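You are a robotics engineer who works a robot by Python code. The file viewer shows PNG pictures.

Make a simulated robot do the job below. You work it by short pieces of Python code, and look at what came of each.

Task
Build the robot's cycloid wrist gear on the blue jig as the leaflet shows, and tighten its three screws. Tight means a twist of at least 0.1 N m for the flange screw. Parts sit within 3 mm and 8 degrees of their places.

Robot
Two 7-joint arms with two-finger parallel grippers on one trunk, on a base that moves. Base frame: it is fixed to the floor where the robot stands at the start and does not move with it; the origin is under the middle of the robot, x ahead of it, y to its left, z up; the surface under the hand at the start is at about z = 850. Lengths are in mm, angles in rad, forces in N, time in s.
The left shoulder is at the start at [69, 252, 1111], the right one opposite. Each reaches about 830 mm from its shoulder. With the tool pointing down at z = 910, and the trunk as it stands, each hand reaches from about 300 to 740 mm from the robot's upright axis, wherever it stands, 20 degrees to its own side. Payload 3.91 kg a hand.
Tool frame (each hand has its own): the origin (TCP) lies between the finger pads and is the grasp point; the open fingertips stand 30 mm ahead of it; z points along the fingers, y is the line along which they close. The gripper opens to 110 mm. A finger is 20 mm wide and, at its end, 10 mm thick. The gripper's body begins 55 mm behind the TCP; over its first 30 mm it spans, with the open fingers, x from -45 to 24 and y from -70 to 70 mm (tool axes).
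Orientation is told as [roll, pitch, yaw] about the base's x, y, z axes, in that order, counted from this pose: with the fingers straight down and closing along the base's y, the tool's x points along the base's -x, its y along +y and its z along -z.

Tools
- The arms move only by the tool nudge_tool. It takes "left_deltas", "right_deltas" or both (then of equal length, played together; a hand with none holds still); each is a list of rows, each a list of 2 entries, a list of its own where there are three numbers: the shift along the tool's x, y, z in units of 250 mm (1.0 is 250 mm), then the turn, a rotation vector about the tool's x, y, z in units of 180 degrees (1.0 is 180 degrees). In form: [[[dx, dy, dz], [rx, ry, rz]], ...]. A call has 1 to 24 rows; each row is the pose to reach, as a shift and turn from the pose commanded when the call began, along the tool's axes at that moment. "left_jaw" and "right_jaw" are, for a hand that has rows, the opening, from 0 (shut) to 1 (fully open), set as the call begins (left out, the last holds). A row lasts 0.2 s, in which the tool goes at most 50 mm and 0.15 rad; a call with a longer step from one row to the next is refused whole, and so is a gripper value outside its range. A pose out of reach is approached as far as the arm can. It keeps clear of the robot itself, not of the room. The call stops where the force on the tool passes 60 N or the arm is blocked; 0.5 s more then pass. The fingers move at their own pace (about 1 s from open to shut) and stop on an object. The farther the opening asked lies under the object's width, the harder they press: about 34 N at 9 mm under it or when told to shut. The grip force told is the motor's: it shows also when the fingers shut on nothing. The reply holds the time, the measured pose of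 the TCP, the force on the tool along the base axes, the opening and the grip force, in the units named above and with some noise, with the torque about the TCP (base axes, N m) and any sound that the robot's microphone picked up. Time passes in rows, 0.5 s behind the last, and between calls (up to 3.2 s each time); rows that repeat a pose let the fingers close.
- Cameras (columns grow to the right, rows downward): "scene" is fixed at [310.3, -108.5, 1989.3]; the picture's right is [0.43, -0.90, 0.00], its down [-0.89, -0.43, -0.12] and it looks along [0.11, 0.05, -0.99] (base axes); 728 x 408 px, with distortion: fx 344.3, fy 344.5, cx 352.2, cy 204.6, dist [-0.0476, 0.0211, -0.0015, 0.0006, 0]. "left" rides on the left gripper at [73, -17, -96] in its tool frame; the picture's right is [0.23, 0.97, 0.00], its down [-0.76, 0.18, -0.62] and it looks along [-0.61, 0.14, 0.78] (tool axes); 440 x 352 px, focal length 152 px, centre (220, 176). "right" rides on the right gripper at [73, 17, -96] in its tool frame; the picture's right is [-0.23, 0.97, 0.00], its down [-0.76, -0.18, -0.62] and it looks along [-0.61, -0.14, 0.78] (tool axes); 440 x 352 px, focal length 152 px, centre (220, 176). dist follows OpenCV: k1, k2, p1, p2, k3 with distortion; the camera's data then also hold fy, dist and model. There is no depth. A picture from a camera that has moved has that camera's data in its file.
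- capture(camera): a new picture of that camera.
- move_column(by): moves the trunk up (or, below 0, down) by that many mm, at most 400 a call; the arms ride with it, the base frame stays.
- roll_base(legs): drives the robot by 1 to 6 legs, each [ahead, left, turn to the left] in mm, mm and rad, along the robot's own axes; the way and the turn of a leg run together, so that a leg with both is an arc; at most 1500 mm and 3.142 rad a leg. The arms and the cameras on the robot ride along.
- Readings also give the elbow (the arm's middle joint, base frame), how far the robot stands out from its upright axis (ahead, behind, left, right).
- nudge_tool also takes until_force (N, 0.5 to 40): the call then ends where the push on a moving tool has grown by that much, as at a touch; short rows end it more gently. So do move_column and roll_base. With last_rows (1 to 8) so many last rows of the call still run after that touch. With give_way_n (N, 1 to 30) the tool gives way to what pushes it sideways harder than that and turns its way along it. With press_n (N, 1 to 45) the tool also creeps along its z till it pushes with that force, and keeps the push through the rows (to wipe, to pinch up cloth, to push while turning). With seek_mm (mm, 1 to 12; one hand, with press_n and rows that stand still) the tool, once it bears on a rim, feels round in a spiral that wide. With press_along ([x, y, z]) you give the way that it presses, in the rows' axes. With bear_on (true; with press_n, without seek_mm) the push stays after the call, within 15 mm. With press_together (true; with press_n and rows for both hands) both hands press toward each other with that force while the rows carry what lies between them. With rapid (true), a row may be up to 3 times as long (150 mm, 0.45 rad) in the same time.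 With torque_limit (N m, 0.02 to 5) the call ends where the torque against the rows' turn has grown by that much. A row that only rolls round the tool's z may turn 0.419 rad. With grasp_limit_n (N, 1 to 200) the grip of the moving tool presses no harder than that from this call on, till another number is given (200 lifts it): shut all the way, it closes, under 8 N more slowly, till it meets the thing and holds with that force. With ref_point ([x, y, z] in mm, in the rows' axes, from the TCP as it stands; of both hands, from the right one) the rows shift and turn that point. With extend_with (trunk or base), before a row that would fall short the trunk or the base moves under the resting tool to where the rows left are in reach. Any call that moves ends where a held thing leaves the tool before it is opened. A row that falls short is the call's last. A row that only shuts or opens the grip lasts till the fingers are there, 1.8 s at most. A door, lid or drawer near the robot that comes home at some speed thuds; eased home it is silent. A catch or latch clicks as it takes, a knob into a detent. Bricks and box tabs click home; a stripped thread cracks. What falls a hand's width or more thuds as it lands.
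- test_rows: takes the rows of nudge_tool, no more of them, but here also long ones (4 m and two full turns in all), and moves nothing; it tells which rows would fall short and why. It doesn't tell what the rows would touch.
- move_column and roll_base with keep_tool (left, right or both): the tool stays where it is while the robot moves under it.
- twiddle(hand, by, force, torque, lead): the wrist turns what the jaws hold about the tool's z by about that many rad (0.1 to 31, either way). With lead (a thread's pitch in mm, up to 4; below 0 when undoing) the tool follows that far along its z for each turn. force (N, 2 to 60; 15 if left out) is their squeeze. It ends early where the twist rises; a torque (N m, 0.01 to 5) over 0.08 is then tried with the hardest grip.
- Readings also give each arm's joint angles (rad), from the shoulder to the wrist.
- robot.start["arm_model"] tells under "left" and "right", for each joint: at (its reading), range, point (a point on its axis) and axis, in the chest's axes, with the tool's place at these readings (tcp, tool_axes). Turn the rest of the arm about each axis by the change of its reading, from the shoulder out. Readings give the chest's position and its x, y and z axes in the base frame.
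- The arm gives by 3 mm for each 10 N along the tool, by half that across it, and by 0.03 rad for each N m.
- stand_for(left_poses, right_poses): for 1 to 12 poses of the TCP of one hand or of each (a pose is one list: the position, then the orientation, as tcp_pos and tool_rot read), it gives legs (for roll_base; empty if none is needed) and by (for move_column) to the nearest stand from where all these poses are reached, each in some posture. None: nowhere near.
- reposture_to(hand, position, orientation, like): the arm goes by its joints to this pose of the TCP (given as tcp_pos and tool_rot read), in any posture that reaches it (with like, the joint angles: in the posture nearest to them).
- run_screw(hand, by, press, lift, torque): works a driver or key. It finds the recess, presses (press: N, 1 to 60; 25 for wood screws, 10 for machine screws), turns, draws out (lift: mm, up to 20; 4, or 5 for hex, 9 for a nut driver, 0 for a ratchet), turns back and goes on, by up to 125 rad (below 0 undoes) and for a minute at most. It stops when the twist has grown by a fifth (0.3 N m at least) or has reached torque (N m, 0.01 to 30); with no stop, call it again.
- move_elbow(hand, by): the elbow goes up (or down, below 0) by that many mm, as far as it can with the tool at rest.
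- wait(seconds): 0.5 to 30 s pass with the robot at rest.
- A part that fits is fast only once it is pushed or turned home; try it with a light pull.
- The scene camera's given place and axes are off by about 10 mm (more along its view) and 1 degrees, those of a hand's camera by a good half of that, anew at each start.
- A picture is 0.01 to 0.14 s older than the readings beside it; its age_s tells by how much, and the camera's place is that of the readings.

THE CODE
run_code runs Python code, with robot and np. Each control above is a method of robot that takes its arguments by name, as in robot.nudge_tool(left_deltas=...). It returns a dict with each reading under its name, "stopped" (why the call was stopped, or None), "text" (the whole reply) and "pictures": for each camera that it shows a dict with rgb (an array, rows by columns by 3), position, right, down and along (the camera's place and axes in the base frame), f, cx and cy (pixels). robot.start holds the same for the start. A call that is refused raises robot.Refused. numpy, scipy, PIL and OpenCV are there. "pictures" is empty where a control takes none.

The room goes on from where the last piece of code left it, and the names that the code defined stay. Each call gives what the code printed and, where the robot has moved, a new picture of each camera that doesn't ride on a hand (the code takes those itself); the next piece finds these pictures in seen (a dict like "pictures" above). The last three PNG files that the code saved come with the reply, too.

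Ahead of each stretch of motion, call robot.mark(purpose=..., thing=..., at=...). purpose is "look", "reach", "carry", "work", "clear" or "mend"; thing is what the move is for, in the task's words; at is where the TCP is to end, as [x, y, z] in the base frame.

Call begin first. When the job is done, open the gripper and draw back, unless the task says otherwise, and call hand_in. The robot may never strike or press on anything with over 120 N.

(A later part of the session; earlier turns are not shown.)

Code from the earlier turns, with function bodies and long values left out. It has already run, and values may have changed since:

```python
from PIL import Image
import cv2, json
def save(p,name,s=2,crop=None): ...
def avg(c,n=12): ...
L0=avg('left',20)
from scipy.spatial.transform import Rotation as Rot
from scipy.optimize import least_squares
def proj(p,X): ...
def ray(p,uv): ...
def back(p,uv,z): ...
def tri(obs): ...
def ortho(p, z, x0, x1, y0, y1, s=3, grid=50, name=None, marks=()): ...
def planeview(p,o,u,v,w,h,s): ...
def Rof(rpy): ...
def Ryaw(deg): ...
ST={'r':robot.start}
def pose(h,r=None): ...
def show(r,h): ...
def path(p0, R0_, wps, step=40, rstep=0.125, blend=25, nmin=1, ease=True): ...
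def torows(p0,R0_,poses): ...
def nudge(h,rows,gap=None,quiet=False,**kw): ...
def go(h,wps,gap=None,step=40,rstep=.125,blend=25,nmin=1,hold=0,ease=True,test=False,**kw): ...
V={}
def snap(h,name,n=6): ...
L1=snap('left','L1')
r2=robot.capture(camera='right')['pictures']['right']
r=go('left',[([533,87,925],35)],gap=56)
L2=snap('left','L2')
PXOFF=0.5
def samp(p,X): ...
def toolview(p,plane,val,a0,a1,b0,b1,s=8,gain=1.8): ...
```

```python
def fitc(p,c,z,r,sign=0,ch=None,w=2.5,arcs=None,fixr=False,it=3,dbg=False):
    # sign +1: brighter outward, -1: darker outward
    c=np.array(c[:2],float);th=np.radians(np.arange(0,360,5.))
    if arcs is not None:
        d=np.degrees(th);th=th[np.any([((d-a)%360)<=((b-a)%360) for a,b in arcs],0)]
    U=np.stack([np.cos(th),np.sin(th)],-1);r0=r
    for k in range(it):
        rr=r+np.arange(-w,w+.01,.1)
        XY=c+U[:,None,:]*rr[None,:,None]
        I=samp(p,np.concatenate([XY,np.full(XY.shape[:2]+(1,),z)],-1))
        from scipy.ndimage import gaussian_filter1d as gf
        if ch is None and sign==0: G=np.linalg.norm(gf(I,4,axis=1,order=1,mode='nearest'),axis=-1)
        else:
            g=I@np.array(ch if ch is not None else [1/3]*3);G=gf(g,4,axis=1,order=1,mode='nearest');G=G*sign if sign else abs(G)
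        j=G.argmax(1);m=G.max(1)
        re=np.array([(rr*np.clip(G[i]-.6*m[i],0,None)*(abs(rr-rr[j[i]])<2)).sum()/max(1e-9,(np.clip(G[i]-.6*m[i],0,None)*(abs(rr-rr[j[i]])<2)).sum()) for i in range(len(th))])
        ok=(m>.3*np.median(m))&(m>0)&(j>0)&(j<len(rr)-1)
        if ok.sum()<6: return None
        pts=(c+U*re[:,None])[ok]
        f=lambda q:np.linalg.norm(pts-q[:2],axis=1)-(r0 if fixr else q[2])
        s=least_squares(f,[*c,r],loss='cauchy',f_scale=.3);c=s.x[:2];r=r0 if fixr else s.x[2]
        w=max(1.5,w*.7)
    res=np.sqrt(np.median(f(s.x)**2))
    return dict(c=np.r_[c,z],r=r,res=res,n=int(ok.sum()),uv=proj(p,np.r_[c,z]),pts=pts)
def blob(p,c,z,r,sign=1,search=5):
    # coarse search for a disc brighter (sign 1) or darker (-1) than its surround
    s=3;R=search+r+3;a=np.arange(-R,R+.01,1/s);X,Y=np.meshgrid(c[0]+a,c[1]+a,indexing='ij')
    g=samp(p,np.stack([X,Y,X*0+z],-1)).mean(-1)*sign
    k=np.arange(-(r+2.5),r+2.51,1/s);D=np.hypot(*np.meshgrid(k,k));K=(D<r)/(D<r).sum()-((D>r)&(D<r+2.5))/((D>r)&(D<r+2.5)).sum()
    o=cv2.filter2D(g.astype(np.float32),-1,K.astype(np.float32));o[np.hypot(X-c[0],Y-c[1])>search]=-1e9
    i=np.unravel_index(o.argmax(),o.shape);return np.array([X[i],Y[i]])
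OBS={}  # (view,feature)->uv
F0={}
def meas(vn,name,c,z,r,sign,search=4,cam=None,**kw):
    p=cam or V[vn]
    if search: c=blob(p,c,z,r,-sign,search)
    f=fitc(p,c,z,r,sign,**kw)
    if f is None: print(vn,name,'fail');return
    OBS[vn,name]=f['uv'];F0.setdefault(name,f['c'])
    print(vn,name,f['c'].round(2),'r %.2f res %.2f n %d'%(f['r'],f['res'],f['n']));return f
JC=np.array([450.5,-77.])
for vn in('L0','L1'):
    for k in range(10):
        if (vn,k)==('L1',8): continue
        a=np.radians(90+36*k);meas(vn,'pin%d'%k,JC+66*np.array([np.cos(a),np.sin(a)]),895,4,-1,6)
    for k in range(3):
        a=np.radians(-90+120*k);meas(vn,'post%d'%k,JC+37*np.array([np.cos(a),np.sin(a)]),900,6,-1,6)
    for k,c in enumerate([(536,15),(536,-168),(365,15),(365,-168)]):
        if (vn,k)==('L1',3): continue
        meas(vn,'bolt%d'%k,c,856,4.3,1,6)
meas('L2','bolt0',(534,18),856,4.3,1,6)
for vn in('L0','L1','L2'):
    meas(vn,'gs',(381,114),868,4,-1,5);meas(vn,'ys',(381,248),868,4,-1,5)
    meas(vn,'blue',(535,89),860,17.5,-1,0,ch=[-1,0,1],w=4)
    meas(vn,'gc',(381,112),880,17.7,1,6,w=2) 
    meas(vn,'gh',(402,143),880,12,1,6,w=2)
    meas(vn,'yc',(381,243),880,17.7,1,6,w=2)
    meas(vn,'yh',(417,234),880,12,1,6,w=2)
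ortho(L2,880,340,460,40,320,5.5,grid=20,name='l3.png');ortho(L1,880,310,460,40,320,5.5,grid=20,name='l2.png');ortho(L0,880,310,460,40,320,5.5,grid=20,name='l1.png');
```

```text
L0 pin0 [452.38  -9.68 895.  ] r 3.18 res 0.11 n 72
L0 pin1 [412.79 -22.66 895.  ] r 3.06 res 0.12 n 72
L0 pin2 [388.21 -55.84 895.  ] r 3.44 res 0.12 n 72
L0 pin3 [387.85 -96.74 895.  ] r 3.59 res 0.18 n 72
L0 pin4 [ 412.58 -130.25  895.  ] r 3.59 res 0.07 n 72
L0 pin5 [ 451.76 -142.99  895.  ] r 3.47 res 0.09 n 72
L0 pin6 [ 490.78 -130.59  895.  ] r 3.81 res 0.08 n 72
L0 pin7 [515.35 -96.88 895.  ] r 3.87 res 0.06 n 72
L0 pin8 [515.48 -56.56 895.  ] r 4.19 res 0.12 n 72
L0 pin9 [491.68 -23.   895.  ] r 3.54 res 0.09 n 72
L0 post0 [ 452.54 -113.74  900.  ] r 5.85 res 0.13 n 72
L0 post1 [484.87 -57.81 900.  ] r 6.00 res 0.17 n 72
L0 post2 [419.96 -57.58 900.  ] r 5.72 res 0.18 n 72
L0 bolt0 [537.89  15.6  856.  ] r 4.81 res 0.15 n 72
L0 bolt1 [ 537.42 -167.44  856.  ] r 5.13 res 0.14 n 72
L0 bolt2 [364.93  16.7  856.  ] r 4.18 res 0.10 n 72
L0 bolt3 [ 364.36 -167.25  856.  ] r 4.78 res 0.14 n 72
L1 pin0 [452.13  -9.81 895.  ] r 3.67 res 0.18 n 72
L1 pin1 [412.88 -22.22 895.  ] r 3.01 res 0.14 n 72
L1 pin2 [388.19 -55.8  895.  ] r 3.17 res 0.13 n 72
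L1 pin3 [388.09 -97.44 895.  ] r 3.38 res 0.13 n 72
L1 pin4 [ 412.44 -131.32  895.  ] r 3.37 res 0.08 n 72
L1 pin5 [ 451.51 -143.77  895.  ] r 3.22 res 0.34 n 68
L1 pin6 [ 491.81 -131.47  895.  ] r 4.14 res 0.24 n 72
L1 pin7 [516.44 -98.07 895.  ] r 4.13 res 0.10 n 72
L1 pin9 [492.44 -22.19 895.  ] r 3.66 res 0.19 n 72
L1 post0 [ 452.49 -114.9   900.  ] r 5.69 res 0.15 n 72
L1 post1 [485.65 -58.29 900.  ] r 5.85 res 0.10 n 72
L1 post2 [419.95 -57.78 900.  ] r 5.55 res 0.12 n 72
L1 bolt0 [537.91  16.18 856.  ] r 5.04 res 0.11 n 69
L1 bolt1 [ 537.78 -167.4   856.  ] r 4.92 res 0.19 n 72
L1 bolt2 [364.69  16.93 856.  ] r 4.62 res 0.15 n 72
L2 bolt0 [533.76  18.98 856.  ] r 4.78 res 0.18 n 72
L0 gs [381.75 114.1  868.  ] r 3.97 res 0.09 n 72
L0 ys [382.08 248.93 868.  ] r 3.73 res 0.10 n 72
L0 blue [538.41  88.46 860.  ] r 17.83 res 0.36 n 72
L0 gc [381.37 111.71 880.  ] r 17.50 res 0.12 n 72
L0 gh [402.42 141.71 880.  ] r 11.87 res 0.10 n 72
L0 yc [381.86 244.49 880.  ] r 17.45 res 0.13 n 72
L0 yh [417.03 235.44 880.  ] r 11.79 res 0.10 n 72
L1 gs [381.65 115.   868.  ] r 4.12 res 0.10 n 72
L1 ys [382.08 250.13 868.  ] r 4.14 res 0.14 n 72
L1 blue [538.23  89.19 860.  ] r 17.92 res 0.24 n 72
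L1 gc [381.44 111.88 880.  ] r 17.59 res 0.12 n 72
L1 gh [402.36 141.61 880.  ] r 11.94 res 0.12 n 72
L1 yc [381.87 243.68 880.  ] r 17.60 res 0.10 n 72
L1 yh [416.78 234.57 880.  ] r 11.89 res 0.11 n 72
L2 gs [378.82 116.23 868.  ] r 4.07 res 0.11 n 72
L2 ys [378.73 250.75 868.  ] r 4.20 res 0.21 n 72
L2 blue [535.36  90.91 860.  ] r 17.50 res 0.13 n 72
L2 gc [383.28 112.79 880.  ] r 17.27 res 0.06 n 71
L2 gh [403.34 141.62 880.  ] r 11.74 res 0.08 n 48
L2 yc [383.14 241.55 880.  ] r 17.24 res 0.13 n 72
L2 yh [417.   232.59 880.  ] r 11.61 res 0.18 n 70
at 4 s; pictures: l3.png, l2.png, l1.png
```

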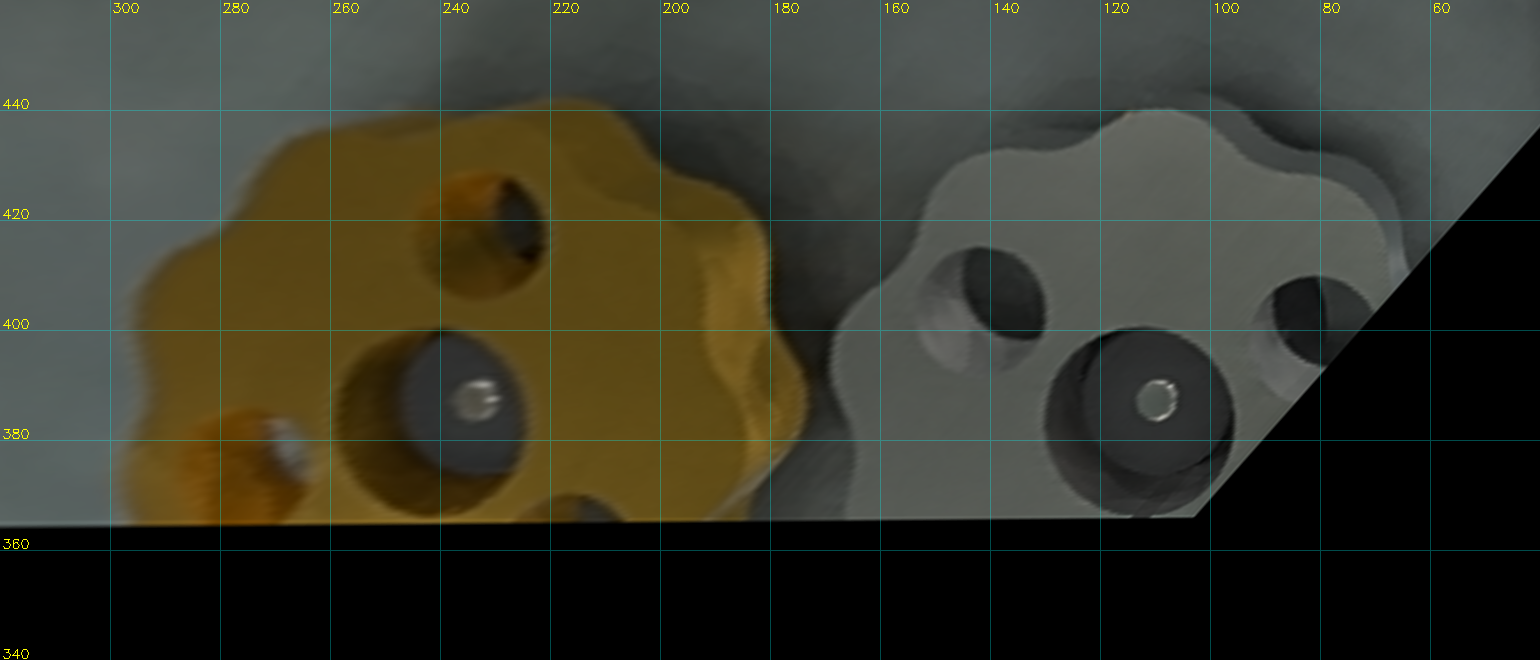

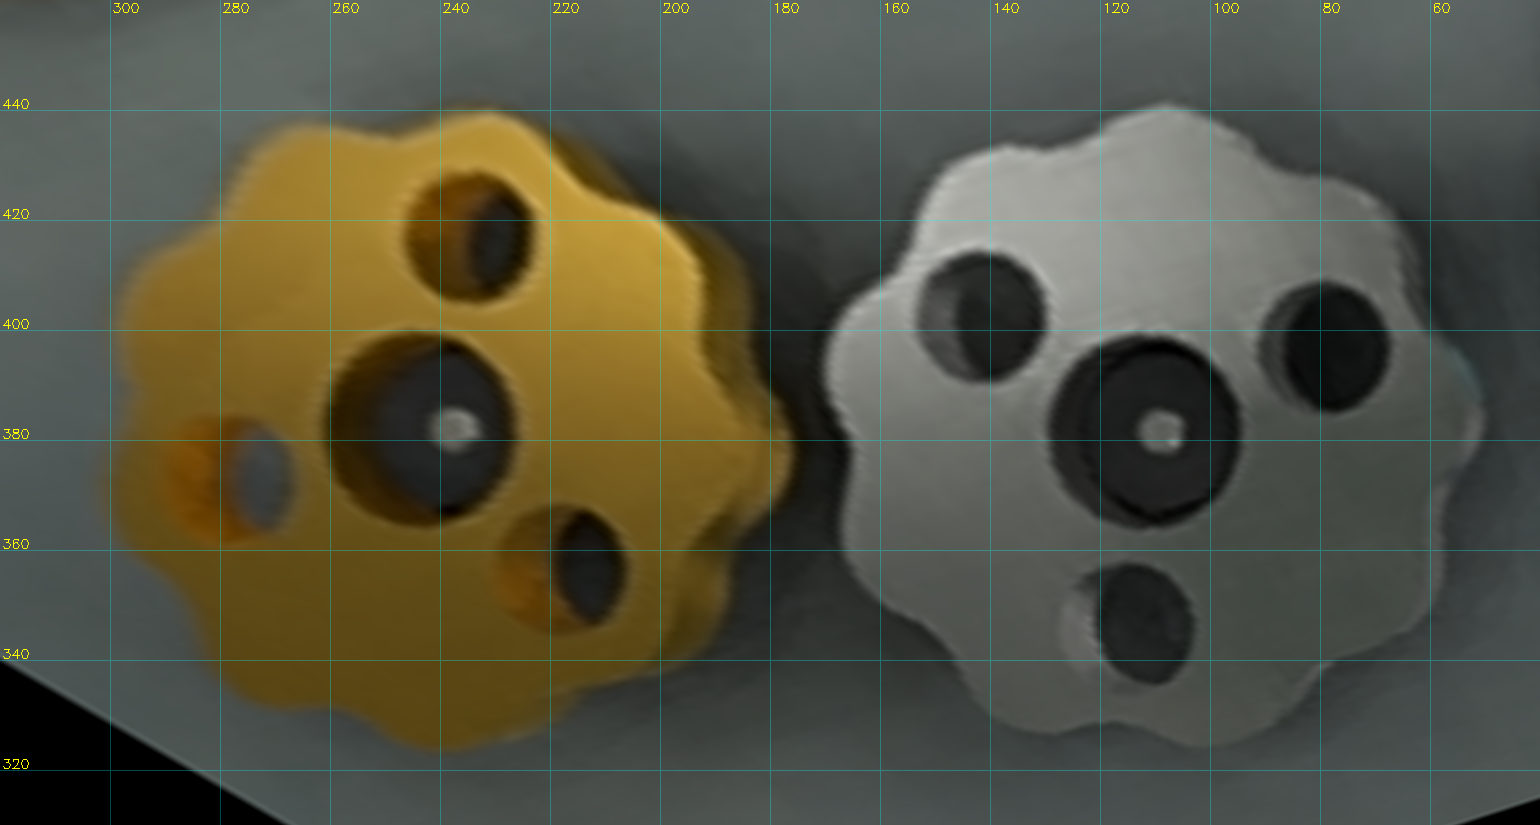

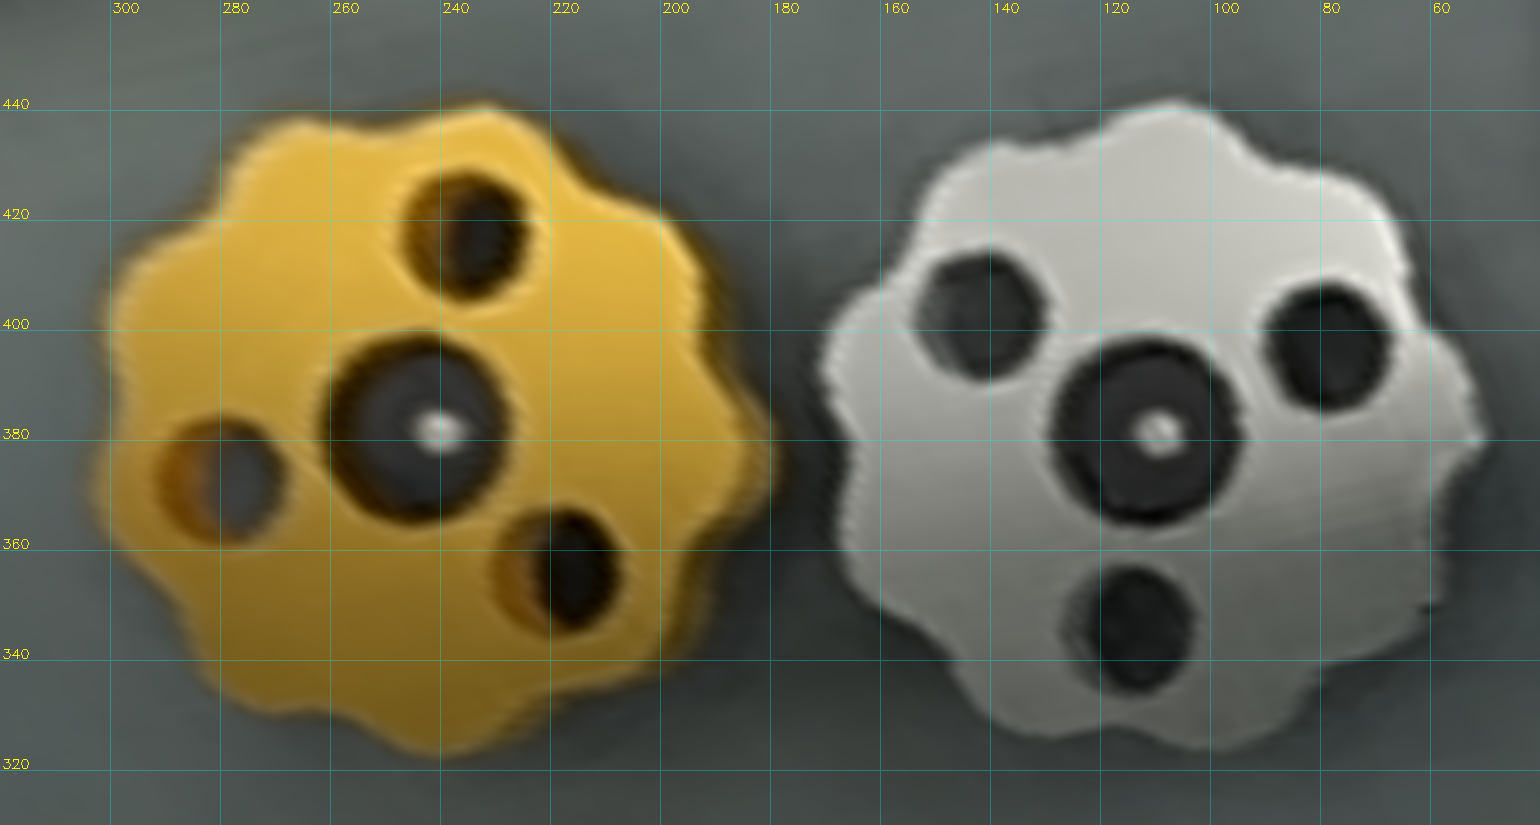

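```python
NOM={'left':(np.array([73.,-17,-96]),None),'right':(np.array([73.,17,-96]),None)}
def camaxes(p): 
    M=np.stack([p['right'],p['down'],p['along']],1);u,_,vt=np.linalg.svd(M);return u@vt
CT={'left':np.mean([V[n]['R'].T@camaxes(V[n]) for n in('L0','L1','L2')],0),'right':V['R0']['R'].T@camaxes(V['R0'])}
CT['right']=CT['left']*np.array([[-1,1,1],[1,-1,-1],[-1,1,1]])
for h in CT:
    u,_,vt=np.linalg.svd(CT[h]);CT[h]=u@vt
print(CT)
def toolpose(p,mode):
    h=p['hand']
    if mode=='cam':
        R=camaxes(p)@CT[h].T;return p['position']-R@NOM[h][0],R
    return p['tcp'],p['R']
def mkcam(p,q,mode,d=None):
    h=p['hand'];t,R=toolpose(p,mode)
    if d is not None: t=t+d[:3];R=Rot.from_rotvec(d[3:]/1000).as_matrix()@R
    C=R@Rot.from_rotvec(q[3:6]/1000).as_matrix()@CT[h]
    o=dict(p);o.update(position=t+R@(NOM[h][0]+q[:3]),right=C[:,0],down=C[:,1],along=C[:,2],tcp=t,R=R)
    return o
def bundle(mode,views,sp=.05,sr=.3,verbose=True):
    names=sorted({f for (v,f) in OBS if v in views and sum((w,f) in OBS for w in views)>1})
    def unpack(x):
        return x[:6],x[6:6+6*len(views)].reshape(-1,6),dict(zip(names,x[6+6*len(views):].reshape(-1,3)))
    def res(x):
        q,d,X=unpack(x);o=[]
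        for i,v in enumerate(views):
            c=mkcam(V[v],q,mode,d[i]);fs=[f for f in names if (v,f) in OBS]
            o.append(((proj(c,np.array([X[f] for f in fs]))-np.array([OBS[v,f] for f in fs]))/.12).ravel())
        return np.concatenate(o+[q[:3]/3,q[3:]/6,(d[:,:3]/sp).ravel(),(d[:,3:]/sr).ravel()])
    s=least_squares(res,np.r_[np.zeros(6+6*len(views)),np.ravel([F0[f] for f in names])],loss='soft_l1')
    q,d,X=unpack(s.x);print(mode,'cost',s.cost,'q',q.round(2));print(d.round(2))
    if verbose:
        for f in names: print(f,X[f].round(1),end='; ')
        print()
    return q,d,X
for m in('cam','tcp'): bundle(m,['L0','L1','L2'])
```

```text
{'left': array([[ 0.22880174, -0.76173661, -0.60614115],
       [ 0.97347225,  0.17824114,  0.14346384],
       [-0.00124237, -0.62288637,  0.78231134]]), 'right': array([[-0.22880174, -0.76173661, -0.60614115],
       [ 0.97347225, -0.17824114, -0.14346384],
       [ 0.00124237, -0.62288637,  0.78231134]])}
cam cost 25.398740281994947 q [ 5.7  -7.98 -0.07 -2.99 -2.11  1.95]
[[ 0.01  0.    0.01  0.19 -0.09  0.05]
 [-0.01 -0.   -0.04 -0.34  0.03 -0.03]
 [ 0.    0.    0.02  0.04  0.07 -0.02]]
blue [536.9  83.3 855.7]; bolt0 [534.4   9.4 853.7]; bolt1 [ 531.2 -173.7  858.8]; bolt2 [360.3   9.1 858.9]; gc [377.3 108.6 872. ]; gh [398.9 138.8 872.6]; gs [377.4 108.4 866.2]; pin0 [445.  -17.8 903.2]; pin1 [407.4 -29.9 899.9]; pin2 [383.2 -62.7 899.6]; pin3 [ 383.  -102.9  901.1]; pin4 [ 406.6 -135.8  901.3]; pin5 [ 445.  -148.7  900. ]; pin6 [ 483.8 -136.3  900.9]; pin7 [ 506.8 -103.1  903. ]; pin9 [485.5 -30.1 899.6]; post0 [ 445.3 -119.5  907.1]; post1 [477.3 -64.7 907.6]; post2 [414.  -64.4 906.5]; yc [378.  243.9 873.3]; yh [413.8 234.1 873.6]; ys [378.1 243.8 867.4]; 
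tcp cost 19.531618513539847 q [ 6.17  3.69  0.05  9.24  7.76 -3.82]
[[-0.   -0.01 -0.01 -0.14 -0.02 -0.24]
 [ 0.    0.01  0.03  0.32  0.06  0.2 ]
 [-0.   -0.   -0.02 -0.08 -0.08  0.03]]
blue [530.   91.3 854.8]; bolt0 [526.8  16.8 857.2]; bolt1 [ 528.4 -165.3  857. ]; bolt2 [355.5  17.2 858.2]; gc [371.9 113.7 876.3]; gh [392.8 143.5 876.1]; gs [371.9 113.4 870.6]; pin0 [442.8  -8.4 895.2]; pin1 [404.2 -21.1 892.4]; pin2 [379.4 -54.4 896.1]; pin3 [379.3 -94.9 898.7]; pin4 [ 403.3 -127.6  899.9]; pin5 [ 442.1 -140.4  898.5]; pin6 [ 481.1 -127.7  898.9]; pin7 [504.1 -94.1 900.2]; pin9 [482.8 -20.8 894.8]; post0 [ 442.3 -111.1  904.9]; post1 [474.5 -55.7 903.8]; post2 [410.7 -55.9 902.2]; yc [371.7 246.7 875. ]; yh [406.9 237.2 875.3]; ys [371.7 246.6 869.1];
at 4 s; pictures: none, as the robot has not moved
```

```python
from scipy.ndimage import gaussian_filter1d as gf
def toolcam(h,q):
    C=Rot.from_rotvec(q[3:6]/1000).as_matrix()@CT[h]
    return dict(position=NOM[h][0]+q[:3],right=C[:,0],down=C[:,1],along=C[:,2],f=152.4,cx=220.,cy=176.)
def sampuv(p,uv):
    uv=(uv-PXOFF).astype(np.float32);return cv2.remap(p['f32'],uv[...,0].copy(),uv[...,1].copy(),cv2.INTER_CUBIC,borderMode=cv2.BORDER_REPLICATE)
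def edgepts(p,uv,w=2.5):
    t=np.gradient(uv,axis=0);t/=np.linalg.norm(t,axis=1,keepdims=True);n=np.stack([-t[:,1],t[:,0]],1)
    s=np.arange(-w,w+.01,.05);I=sampuv(p,uv[:,None]+n[:,None]*s[None,:,None])
    G=np.linalg.norm(gf(I,4,axis=1,order=1,mode='nearest'),axis=-1)*20
    j=G.argmax(1);m=G.max(1);W=np.clip(G-.6*m[:,None],0,None)*(abs(s[None]-s[j][:,None])<1.2)
    off=(W*s).sum(1)/W.sum(1);ok=(m>8)&(j>0)&(j<len(s)-1)
    return (uv+n*off[:,None]),ok,m
def flines(h,gap,g):
    hw,zt,tk=g;y=gap/2
    L={}
    for s in(1,-1):
        L['back%d'%s]=([-hw,s*y,-12],[-hw,s*y,zt-4]);L['front%d'%s]=([hw,s*y,-12],[hw,s*y,zt-4]);L['tip%d'%s]=([-hw+3,s*y,zt],[hw-3,s*y,zt])
        L['out%d'%s]=([hw,s*(y+tk),6],[hw,s*(y+tk),zt-9]);L['end%d'%s]=([hw,s*(y+2),zt],[hw,s*(y+tk-3),zt])
    return {k:np.array(v,float) for k,v in L.items()}
def drawf(vn,q,g,box=(125,120,305,230),s=8,pts=None):
    p=V[vn];c=toolcam(p['hand'],q);im=np.array(Image.fromarray(np.clip(p['f32']*1.5,0,255).astype(np.uint8)).crop(box).resize(((box[2]-box[0])*s,(box[3]-box[1])*s),Image.BICUBIC))
    for k,l in flines(p['hand'],p['gap'],g).items():
        u=((proj(c,l)-box[:2])*s*16).astype(int);cv2.line(im,tuple(u[0]),tuple(u[1]),(255,0,255),1,cv2.LINE_AA,4)
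    if pts is not None:
        for u in pts: cv2.circle(im,tuple(((u-box[:2])*s).astype(int)),1,(255,255,0),-1)
    return im
q0=np.array([3,0,0,0,0,0.]);g0=[10,30,9]
Image.fromarray(np.vstack([drawf(v,q0,g0,(100,120,320,205),7) for v in('L0','L1','L2')])).save('l.png')
```

```text
at 4 s; pictures: l.png
```

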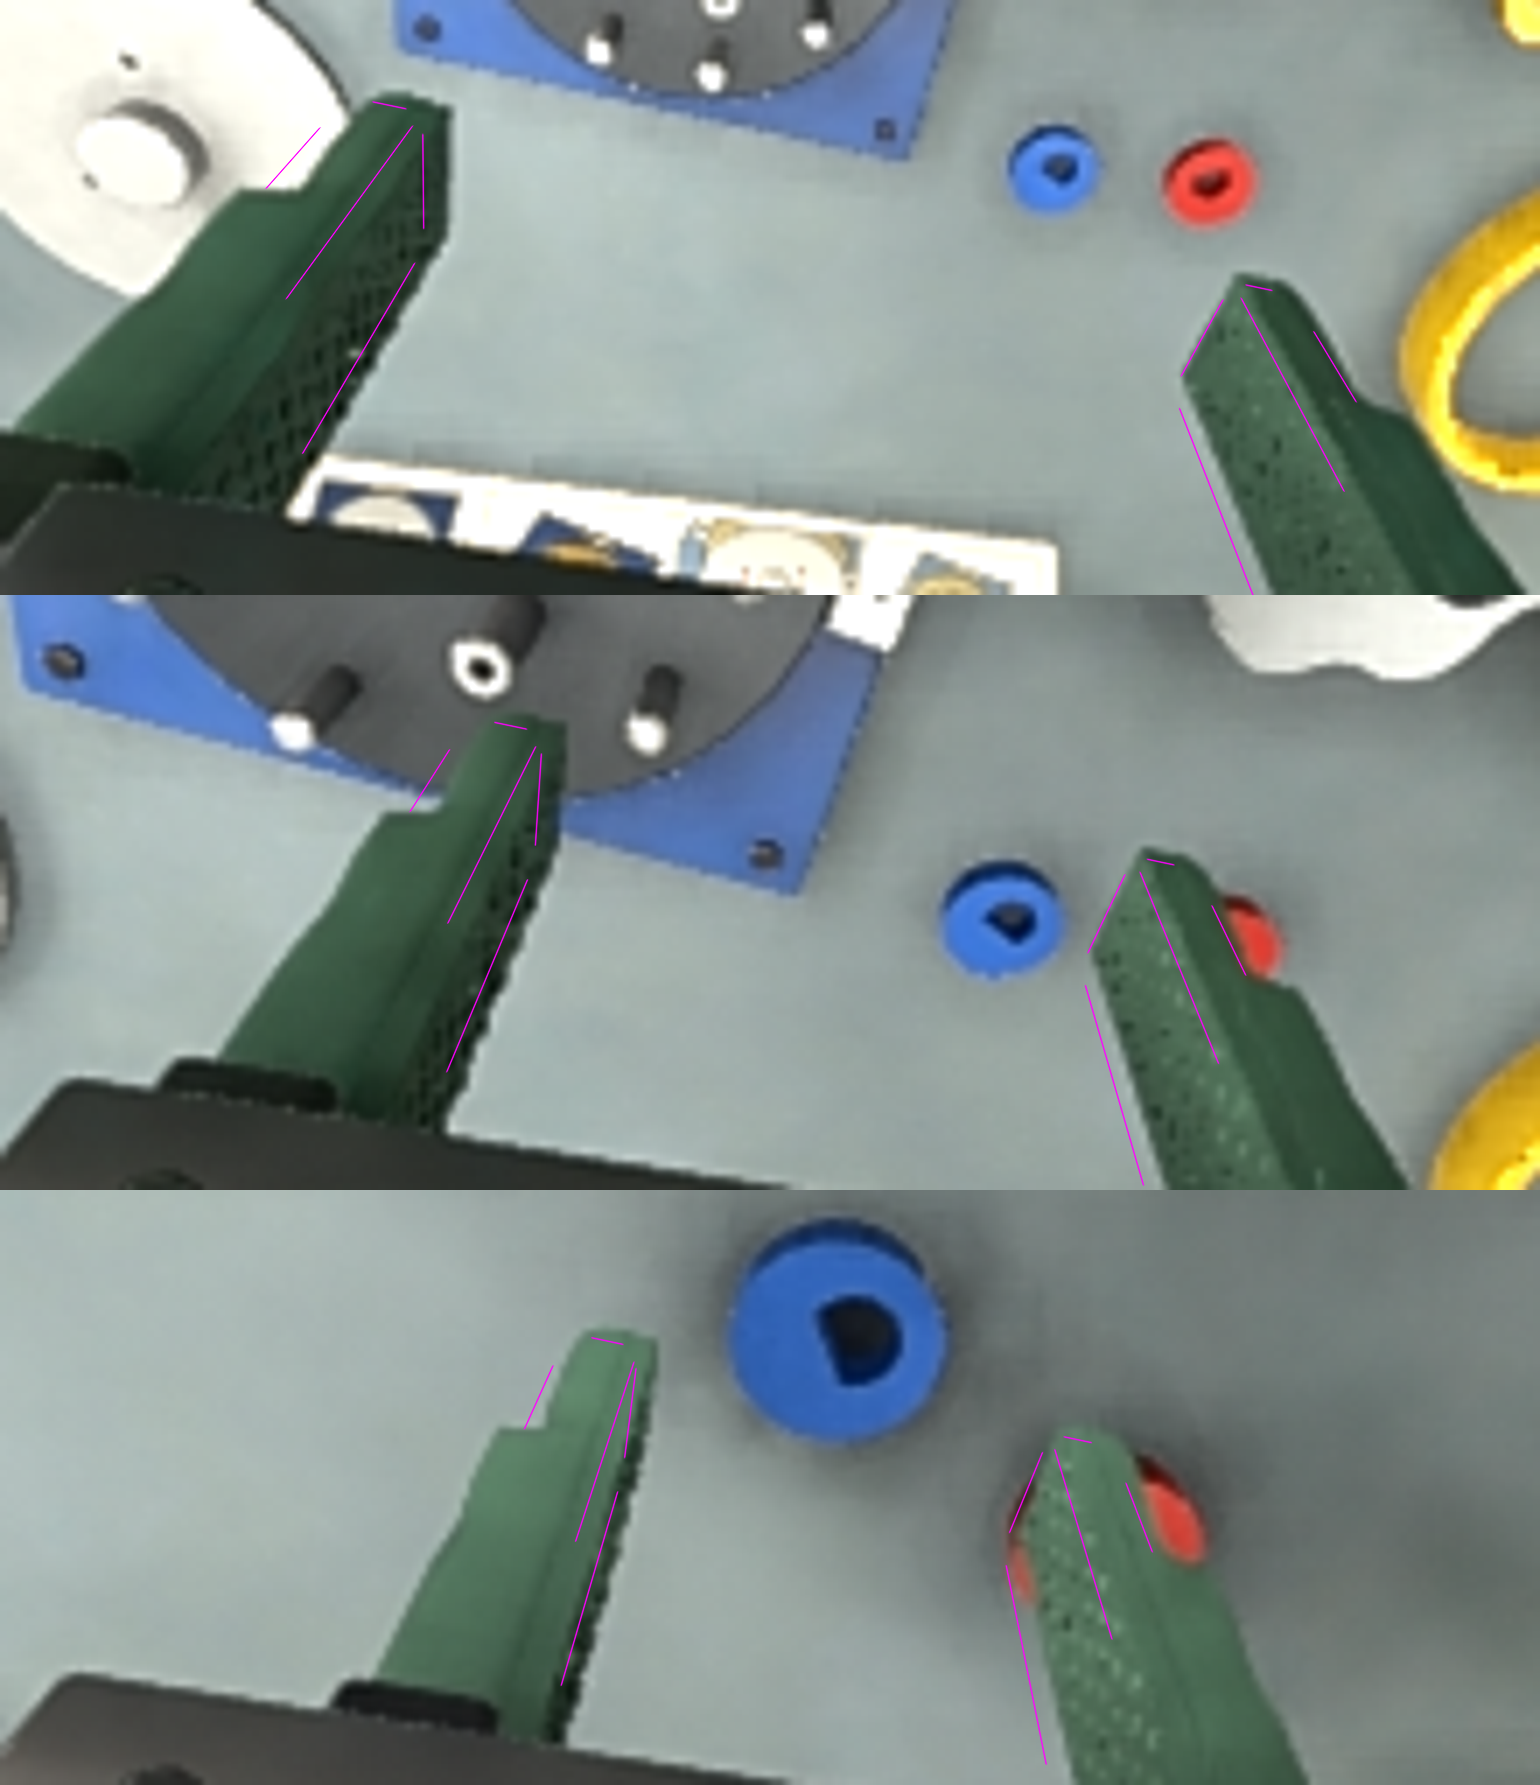

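```python
def flines(h,gap,g):
    hw,zt,tk,tk2=g;y=gap/2
    L={}
    for s in(1,-1):
        L['back%d'%s]=([-hw,s*y,-10],[-hw,s*y,zt-4]);L['tip%d'%s]=([-hw+3,s*y,zt],[hw-4,s*y,zt])
        L['out%d'%s]=([hw,s*(y+tk),6],[hw,s*(y+tk),zt-9]);L['end%d'%s]=([hw,s*(y+1.5),zt],[hw,s*(y+tk-3),zt])
        L['up%d'%s]=([hw,s*(y+tk2),-14],[hw,s*(y+tk2),-1])
    return {k:np.array(v,float) for k,v in L.items()}
FE={}
def getfe(vn,q,g,w=2):
    p=V[vn];c=toolcam(p['hand'],q);o={}
    for k,l in flines(p['hand'],p['gap'],g).items():
        n=3 if k.startswith('end') else 10
        e,ok,m=edgepts(p,proj(c,np.linspace(l[0],l[1],n)),w)
        if ok.sum()>=2:o[k]=e[ok]
    FE[vn]=o
def fres(vn,q,g):
    p=V[vn];c=toolcam(p['hand'],q);L=flines(p['hand'],p['gap'],g);o=[]
    for k,e in FE[vn].items():
        a,b=proj(c,L[k]);t=(b-a)/np.linalg.norm(b-a);o.append((e-a)@[-t[1],t[0]])
    return np.concatenate(o)
q=np.array([4,-1.7,0,0,0,0.]);g=np.array([10,30,8,13.])
vs=['L0','L1','L2']
for it in range(4):
    for v in vs:getfe(v,q,g,3 if it<2 else 1.5)
    s=least_squares(lambda x:np.concatenate([fres(v,x[:6],x[6:])/.2 for v in vs]+[x[:3]/5,x[3:6]/8,(x[6:]-[10,30,8,13])/[.5,.1,3,3]]),np.r_[q,g],loss='soft_l1')
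    q,g=s.x[:6],s.x[6:];print(q.round(2),g.round(2),np.median(abs(s.fun))*.2,np.sqrt(np.diag(np.linalg.inv(s.jac.T@s.jac))).round(2))
Image.fromarray(np.vstack([drawf(v,q,g,(100,120,320,205),7,np.vstack(list(FE[v].values()))) for v in vs])).save('l.png')
```

```text
[ 3.49 -3.06 -3.46 -4.01 -5.82 -2.63] [ 9.28 30.    9.22 14.1 ] 0.18444621496446398 [0.4  0.23 0.36 1.22 3.67 1.1  0.05 0.1  0.07 0.1 ]
[  4.27  -3.25  -2.95  -4.75 -12.67  -3.  ] [ 9.33 30.    9.3  14.32] 0.17439896625687334 [0.44 0.26 0.38 1.37 3.97 1.2  0.06 0.1  0.08 0.1 ]
[  4.41  -3.32  -2.82  -5.05 -14.13  -3.3 ] [ 9.29 30.    9.27 14.34] 0.16689720246569856 [0.43 0.26 0.37 1.38 3.9  1.18 0.05 0.1  0.07 0.1 ]
[  4.45  -3.35  -2.78  -5.22 -14.51  -3.39] [ 9.29 30.    9.28 14.34] 0.16919964074963292 [0.43 0.26 0.38 1.39 3.94 1.19 0.05 0.1  0.08 0.1 ]
at 4 s; pictures: l.png
```

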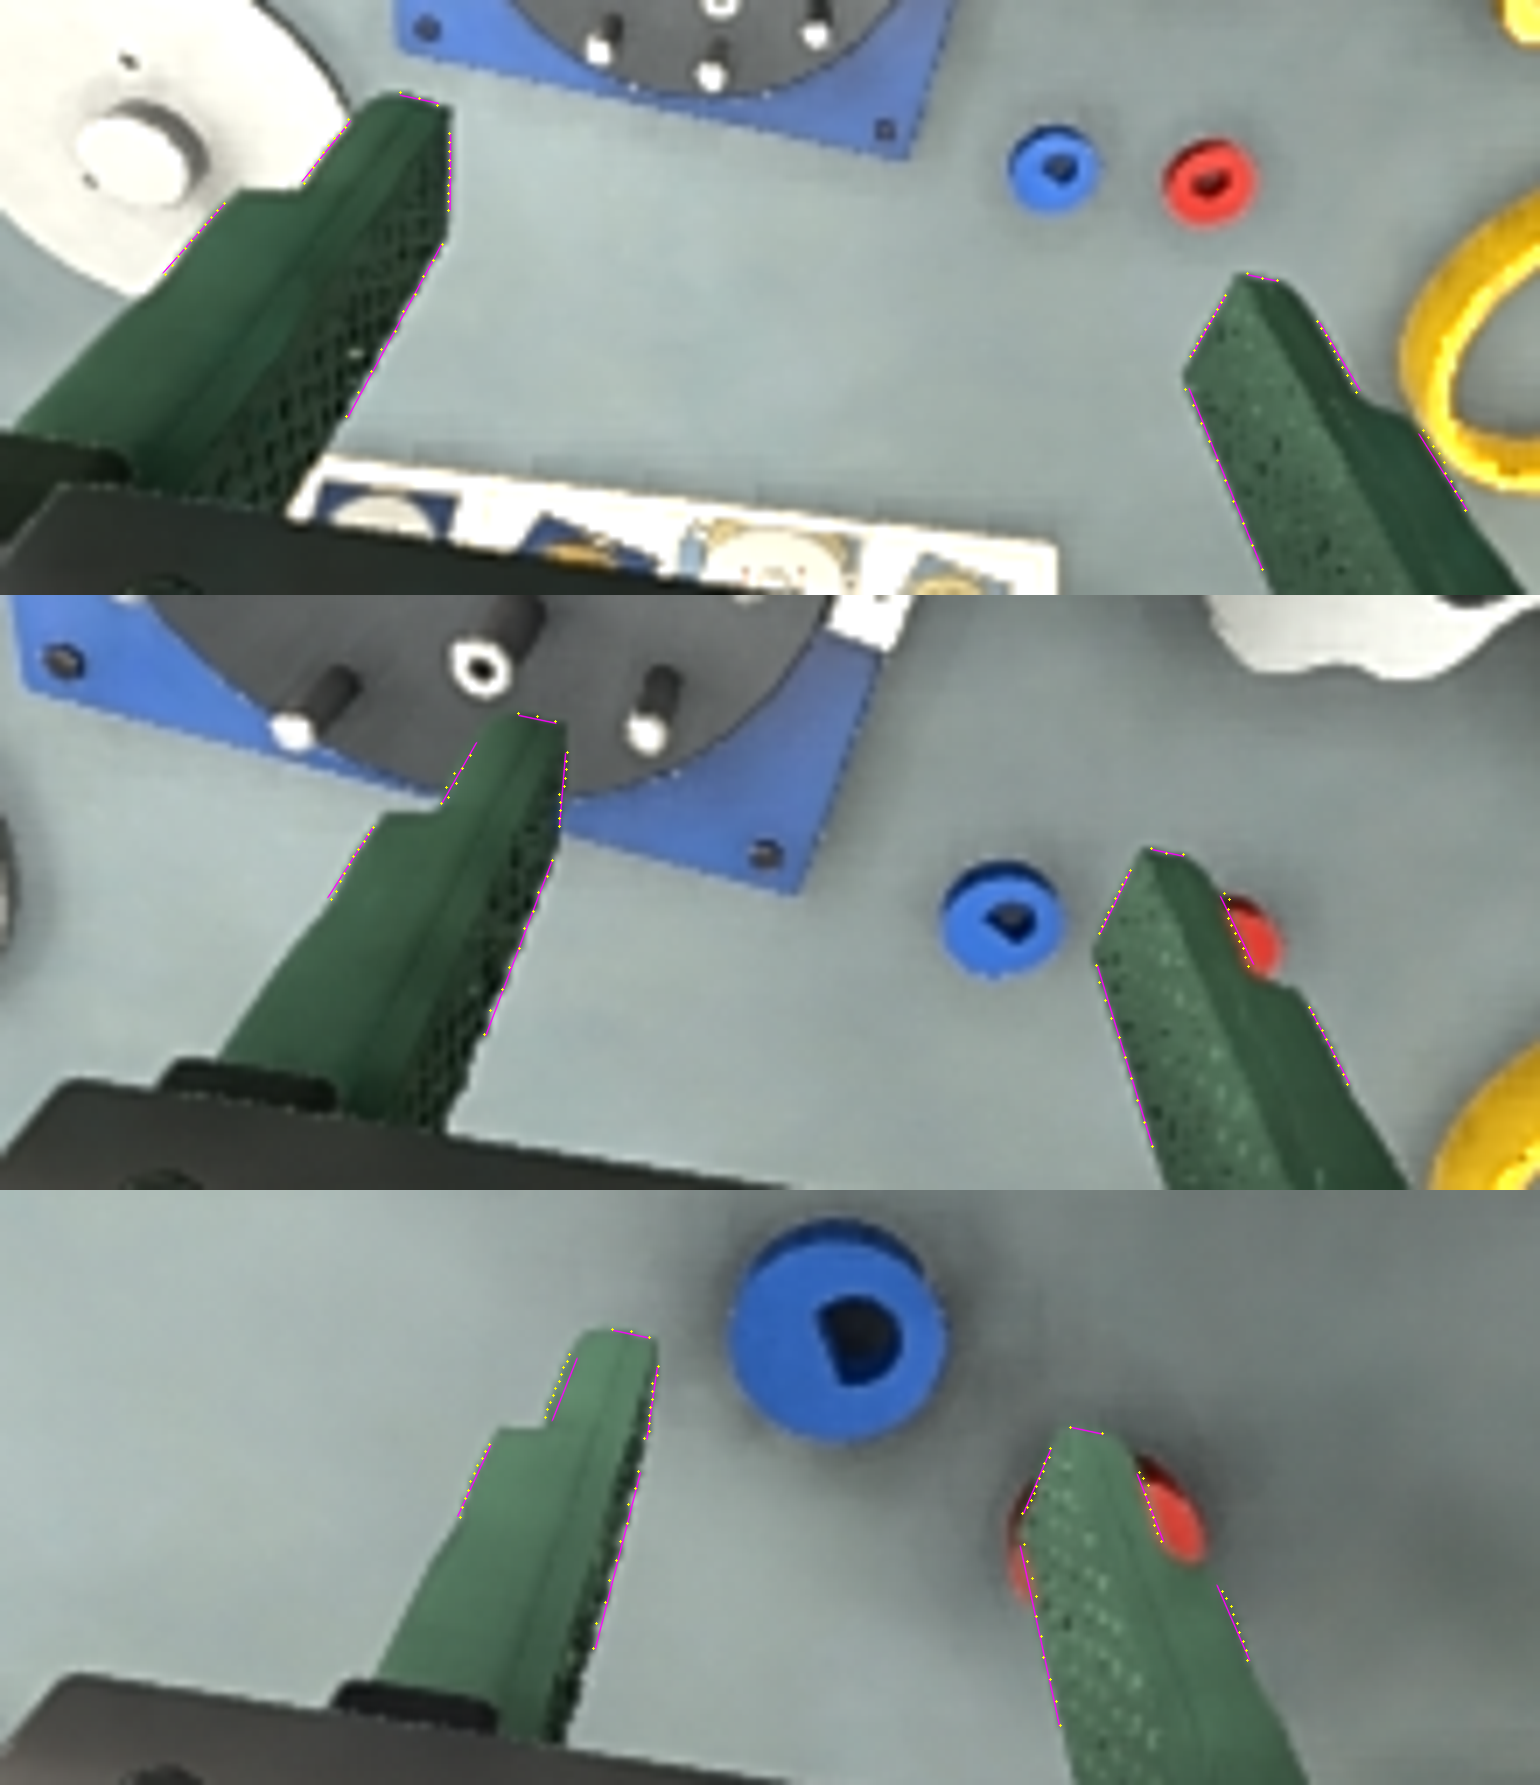

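```python
def jigpts(j):
    cx,cy,a0,Rp,zp,Rq,zq,bx,by,zb=j;X={}
    for k in range(10):
        a=np.radians(90+36*k+a0);X['pin%d'%k]=np.array([cx+Rp*np.cos(a),cy+Rp*np.sin(a),zp])
    for k in range(3):
        a=np.radians(-90+120*k+a0);X['post%d'%k]=np.array([cx+Rq*np.cos(a),cy+Rq*np.sin(a),zq])
    ca,sa=np.cos(np.radians(a0)),np.sin(np.radians(a0))
    for k,(u,v) in enumerate([(1,1),(1,-1),(-1,1),(-1,-1)]):
        X['bolt%d'%k]=np.array([cx+u*bx*ca-v*by*sa,cy+u*bx*sa+v*by*ca,zb])
    return X
J=np.array([447,-78,0,65,898,37,904,86,91,856.])
SAMEZ=[['gc','gh','yc','yh'],['gs','ys']]
Q={'left':q.copy(),'right':np.zeros(6)};G=g.copy()
def bundle(mode,views,sp=.3,sr=1.,verbose=True,sig=.15):
    jn=set(jigpts(J));hands=sorted({V[v]['hand'] for v in views})
    names=sorted({f for (v,f) in OBS if v in views and f not in jn and sum((w,f) in OBS for w in views)>1})
    nv=len(views)
    def unpack(x):
        X=dict(zip(names,x[26+6*nv:].reshape(-1,3)));X.update(jigpts(x[16:26]))
        return {'left':x[:6],'right':x[6:12]},x[12:16],x[16:26],x[26:26+6*nv].reshape(-1,6),X
    def res(x):
        q,g,j,d,X=unpack(x);o=[]
        for i,v in enumerate(views):
            h=V[v]['hand'];c=mkcam(V[v],q[h],mode,d[i]);fs=[f for f in X if (v,f) in OBS]
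            if fs:o.append(((proj(c,np.array([X[f] for f in fs]))-np.array([OBS[v,f] for f in fs]))/sig).ravel())
            if v in FE:o.append(fres(v,q[h],g)/.5)
        for gr in SAMEZ:
            z=np.array([X[f][2] for f in gr if f in X])
            if len(z)>1:o.append((z-z.mean())/.1)
        return np.concatenate(o+[x[:12]/[4,4,4,7,7,7,4,4,4,7,7,7],(g-[10,30,9,14])/[.5,.1,3,3],(d[:,:3]/sp).ravel(),(d[:,3:]/sr).ravel()])
    s=least_squares(res,np.r_[Q['left'],Q['right'],G,J,np.zeros(6*nv),np.ravel([F0[f] for f in names])],loss='soft_l1')
    q,g,j,d,X=unpack(s.x);print(mode,'cost %.1f n %d'%(s.cost,len(s.fun)),'q',[q[h].round(2) for h in hands],g.round(2));print(' J',j.round(2))
    if verbose:
        for v,dd in zip(views,d):print('  ',v,dd.round(2))
        for f in names: print(f,X[f].round(1),end='; ')
        print()
    return q,g,j,dict(zip(views,d)),X
np.set_printoptions(suppress=True,linewidth=160)
for m in('cam','tcp'): 
    bundle(m,vs,.1,.5);bundle(m,vs,1.5,2)
```

```text
cam cost 106.0 n 401 q [array([ 2.26, -2.9 , -4.67, -1.57,  5.77, -3.31])] [ 9.36 30.    9.37 14.04]
 J [446.95 -78.03   0.06  66.02 903.22  36.86 909.35  86.8   92.42 858.08]
   L0 [ 0.07  0.02  0.05 -0.04 -0.44  0.28]
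   L1 [-0.68  0.08 -0.48 -0.18  0.39  0.4 ]
   L2 [ 0.04 -0.13  0.07 -0.04  0.15 -0.52]
blue [535.4  88.3 860.4]; gc [377.  112.4 878.2]; gh [398.1 142.6 878.3]; gs [377.  112.3 872.3]; yc [376.7 247.3 878.3]; yh [412.4 237.8 878.3]; ys [376.7 247.3 872.3]; 
cam cost 82.3 n 401 q [array([ 2.59, -2.27, -4.52,  1.  ,  3.27,  0.1 ])] [ 9.37 30.    9.32 14.  ]
 J [447.22 -78.31  -0.14  66.22 902.53  36.98 908.55  86.78  92.18 858.64]
   L0 [-0.18  0.88  0.23 -1.56  0.08  0.33]
   L1 [-0.62  0.17 -0.93 -0.49  0.56  0.59]
   L2 [ 0.87 -1.17  0.61 -1.51  0.08 -0.64]
blue [537.3  88.4 857.8]; gc [377.7 112.2 877.7]; gh [398.9 142.4 877.7]; gs [377.7 112.  871.8]; yc [378.  246.9 877.7]; yh [413.6 237.5 877.7]; ys [378.1 246.9 871.8]; 
tcp cost 107.2 n 401 q [array([ 2.46, -2.71, -4.54, -1.  ,  4.21, -2.05])] [ 9.36 30.    9.35 14.04]
 J [446.9  -77.05  -0.04  65.88 903.64  36.78 909.67  86.32  91.62 860.34]
   L0 [-0.04  0.    0.   -0.08  0.33 -0.69]
   L1 [ 0.24  0.69  0.18  1.33 -0.16  0.18]
   L2 [-0.06 -0.69 -0.24 -0.71 -0.28  0.56]
blue [536.3  89.2 859.6]; gc [377.3 112.1 880.5]; gh [398.4 142.2 880.5]; gs [377.4 112.  874.7]; yc [377.4 246.2 880.5]; yh [412.8 236.9 880.5]; ys [377.4 246.1 874.7]; 
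tcp cost 82.0 n 401 q [array([ 2.64, -2.26, -4.48,  1.03,  2.79,  0.21])] [ 9.37 30.    9.32 14.  ]
 J [446.71 -77.4   -0.15  65.73 904.74  36.71 910.7   86.1   91.45 861.35]
   L0 [-0.36  0.53  0.04 -1.62  0.32 -0.93]
   L1 [ 0.33  0.57  0.42 -0.46  0.66  0.42]
   L2 [ 0.03 -1.42 -0.47 -1.13 -0.27  0.67]
blue [536.2  88.  860.4]; gc [377.7 111.7 880.1]; gh [398.8 141.7 880.1]; gs [377.7 111.5 874.2]; yc [378.1 245.5 880.1]; yh [413.4 236.1 880.1]; ys [378.1 245.4 874.2];
at 4 s; pictures: none, as the robot has not moved
```

```python
q_,G,J,D,X=bundle('tcp',vs,.8,1.2);Q.update(q_)
def cal(vn,d=None): return mkcam(V[vn],Q[V[vn]['hand']],'tcp',d)
def tryfit(p,c,z,r,sign=0,**k):
    f=fitc(p,c,z,r,sign,**k);print(None if f is None else (f['c'].round(2),round(f['r'],2),round(f['res'],2),f['n']));return f
for vn in vs:
    p=cal(vn,D[vn]);print(vn)
    tryfit(p,(536,88),861,17.5,0,ch=[0,0,1],w=2)
p=cal('L2');print(p['position'])
f=tryfit(p,(536,88),861,17.5,-1,ch=[0,0,1],w=2)
for z in(848,850,852):tryfit(p,(536,88),z,f['r'],1,ch=[1,1,0],w=2,arcs=[(170,290)],fixr=True)
h=tryfit(p,(533.5,89.5),861,7.7,1,ch=[0,0,1],w=2,arcs=[(50,260)])
ortho(p,861,510,562,62,114,20,grid=10,name='l.png',marks=[(*f['c'][:2],f['r']),(*h['c'][:2],h['r'])]);
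p=cal('L1',D['L1']);ortho(p,903,425,475,-102,-52,20,grid=10,name='l2.png',marks=[(J[0],J[1],7.5)]);
```

```text
tcp cost 83.8 n 401 q [array([ 2.57, -2.27, -4.54,  1.05,  3.47,  0.05])] [ 9.37 30.    9.32 13.99]
 J [446.63 -77.36  -0.14  65.7  904.85  36.69 910.82  86.08  91.43 861.4 ]
   L0 [-0.25  0.27 -0.01 -0.63  0.19 -0.78]
   L1 [0.29 0.53 0.48 0.02 0.28 0.42]
   L2 [-0.03 -1.41 -0.46 -0.43 -0.22  0.44]
blue [536.   88.  860.5]; gc [377.6 111.7 880.2]; gh [398.7 141.7 880.2]; gs [377.6 111.6 874.3]; yc [378.  245.6 880.2]; yh [413.3 236.1 880.2]; ys [378.  245.5 874.3]; 
L0
(array([535.18,  88.32, 861.  ]), np.float64(16.93), np.float64(0.14), 72)
L1
(array([535.  ,  87.64, 861.  ]), np.float64(16.78), np.float64(0.2), 72)
L2
(array([536.18,  87.99, 861.  ]), np.float64(18.01), np.float64(0.14), 72)
[ 483.67870667   30.01532075 1025.85900438]
(array([536.12,  89.56, 861.  ]), np.float64(17.92), np.float64(0.11), 71)
(array([536.93,  90.42, 848.  ]), np.float64(17.92), np.float64(0.05), 25)
(array([536.48,  89.94, 850.  ]), np.float64(17.92), np.float64(0.11), 25)
(array([536.01,  89.46, 852.  ]), np.float64(17.92), np.float64(0.13), 25)
(array([533.52,  90.85, 861.  ]), np.float64(8.01), np.float64(0.08), 43)
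at 4 s; pictures: l.png, l2.png
```

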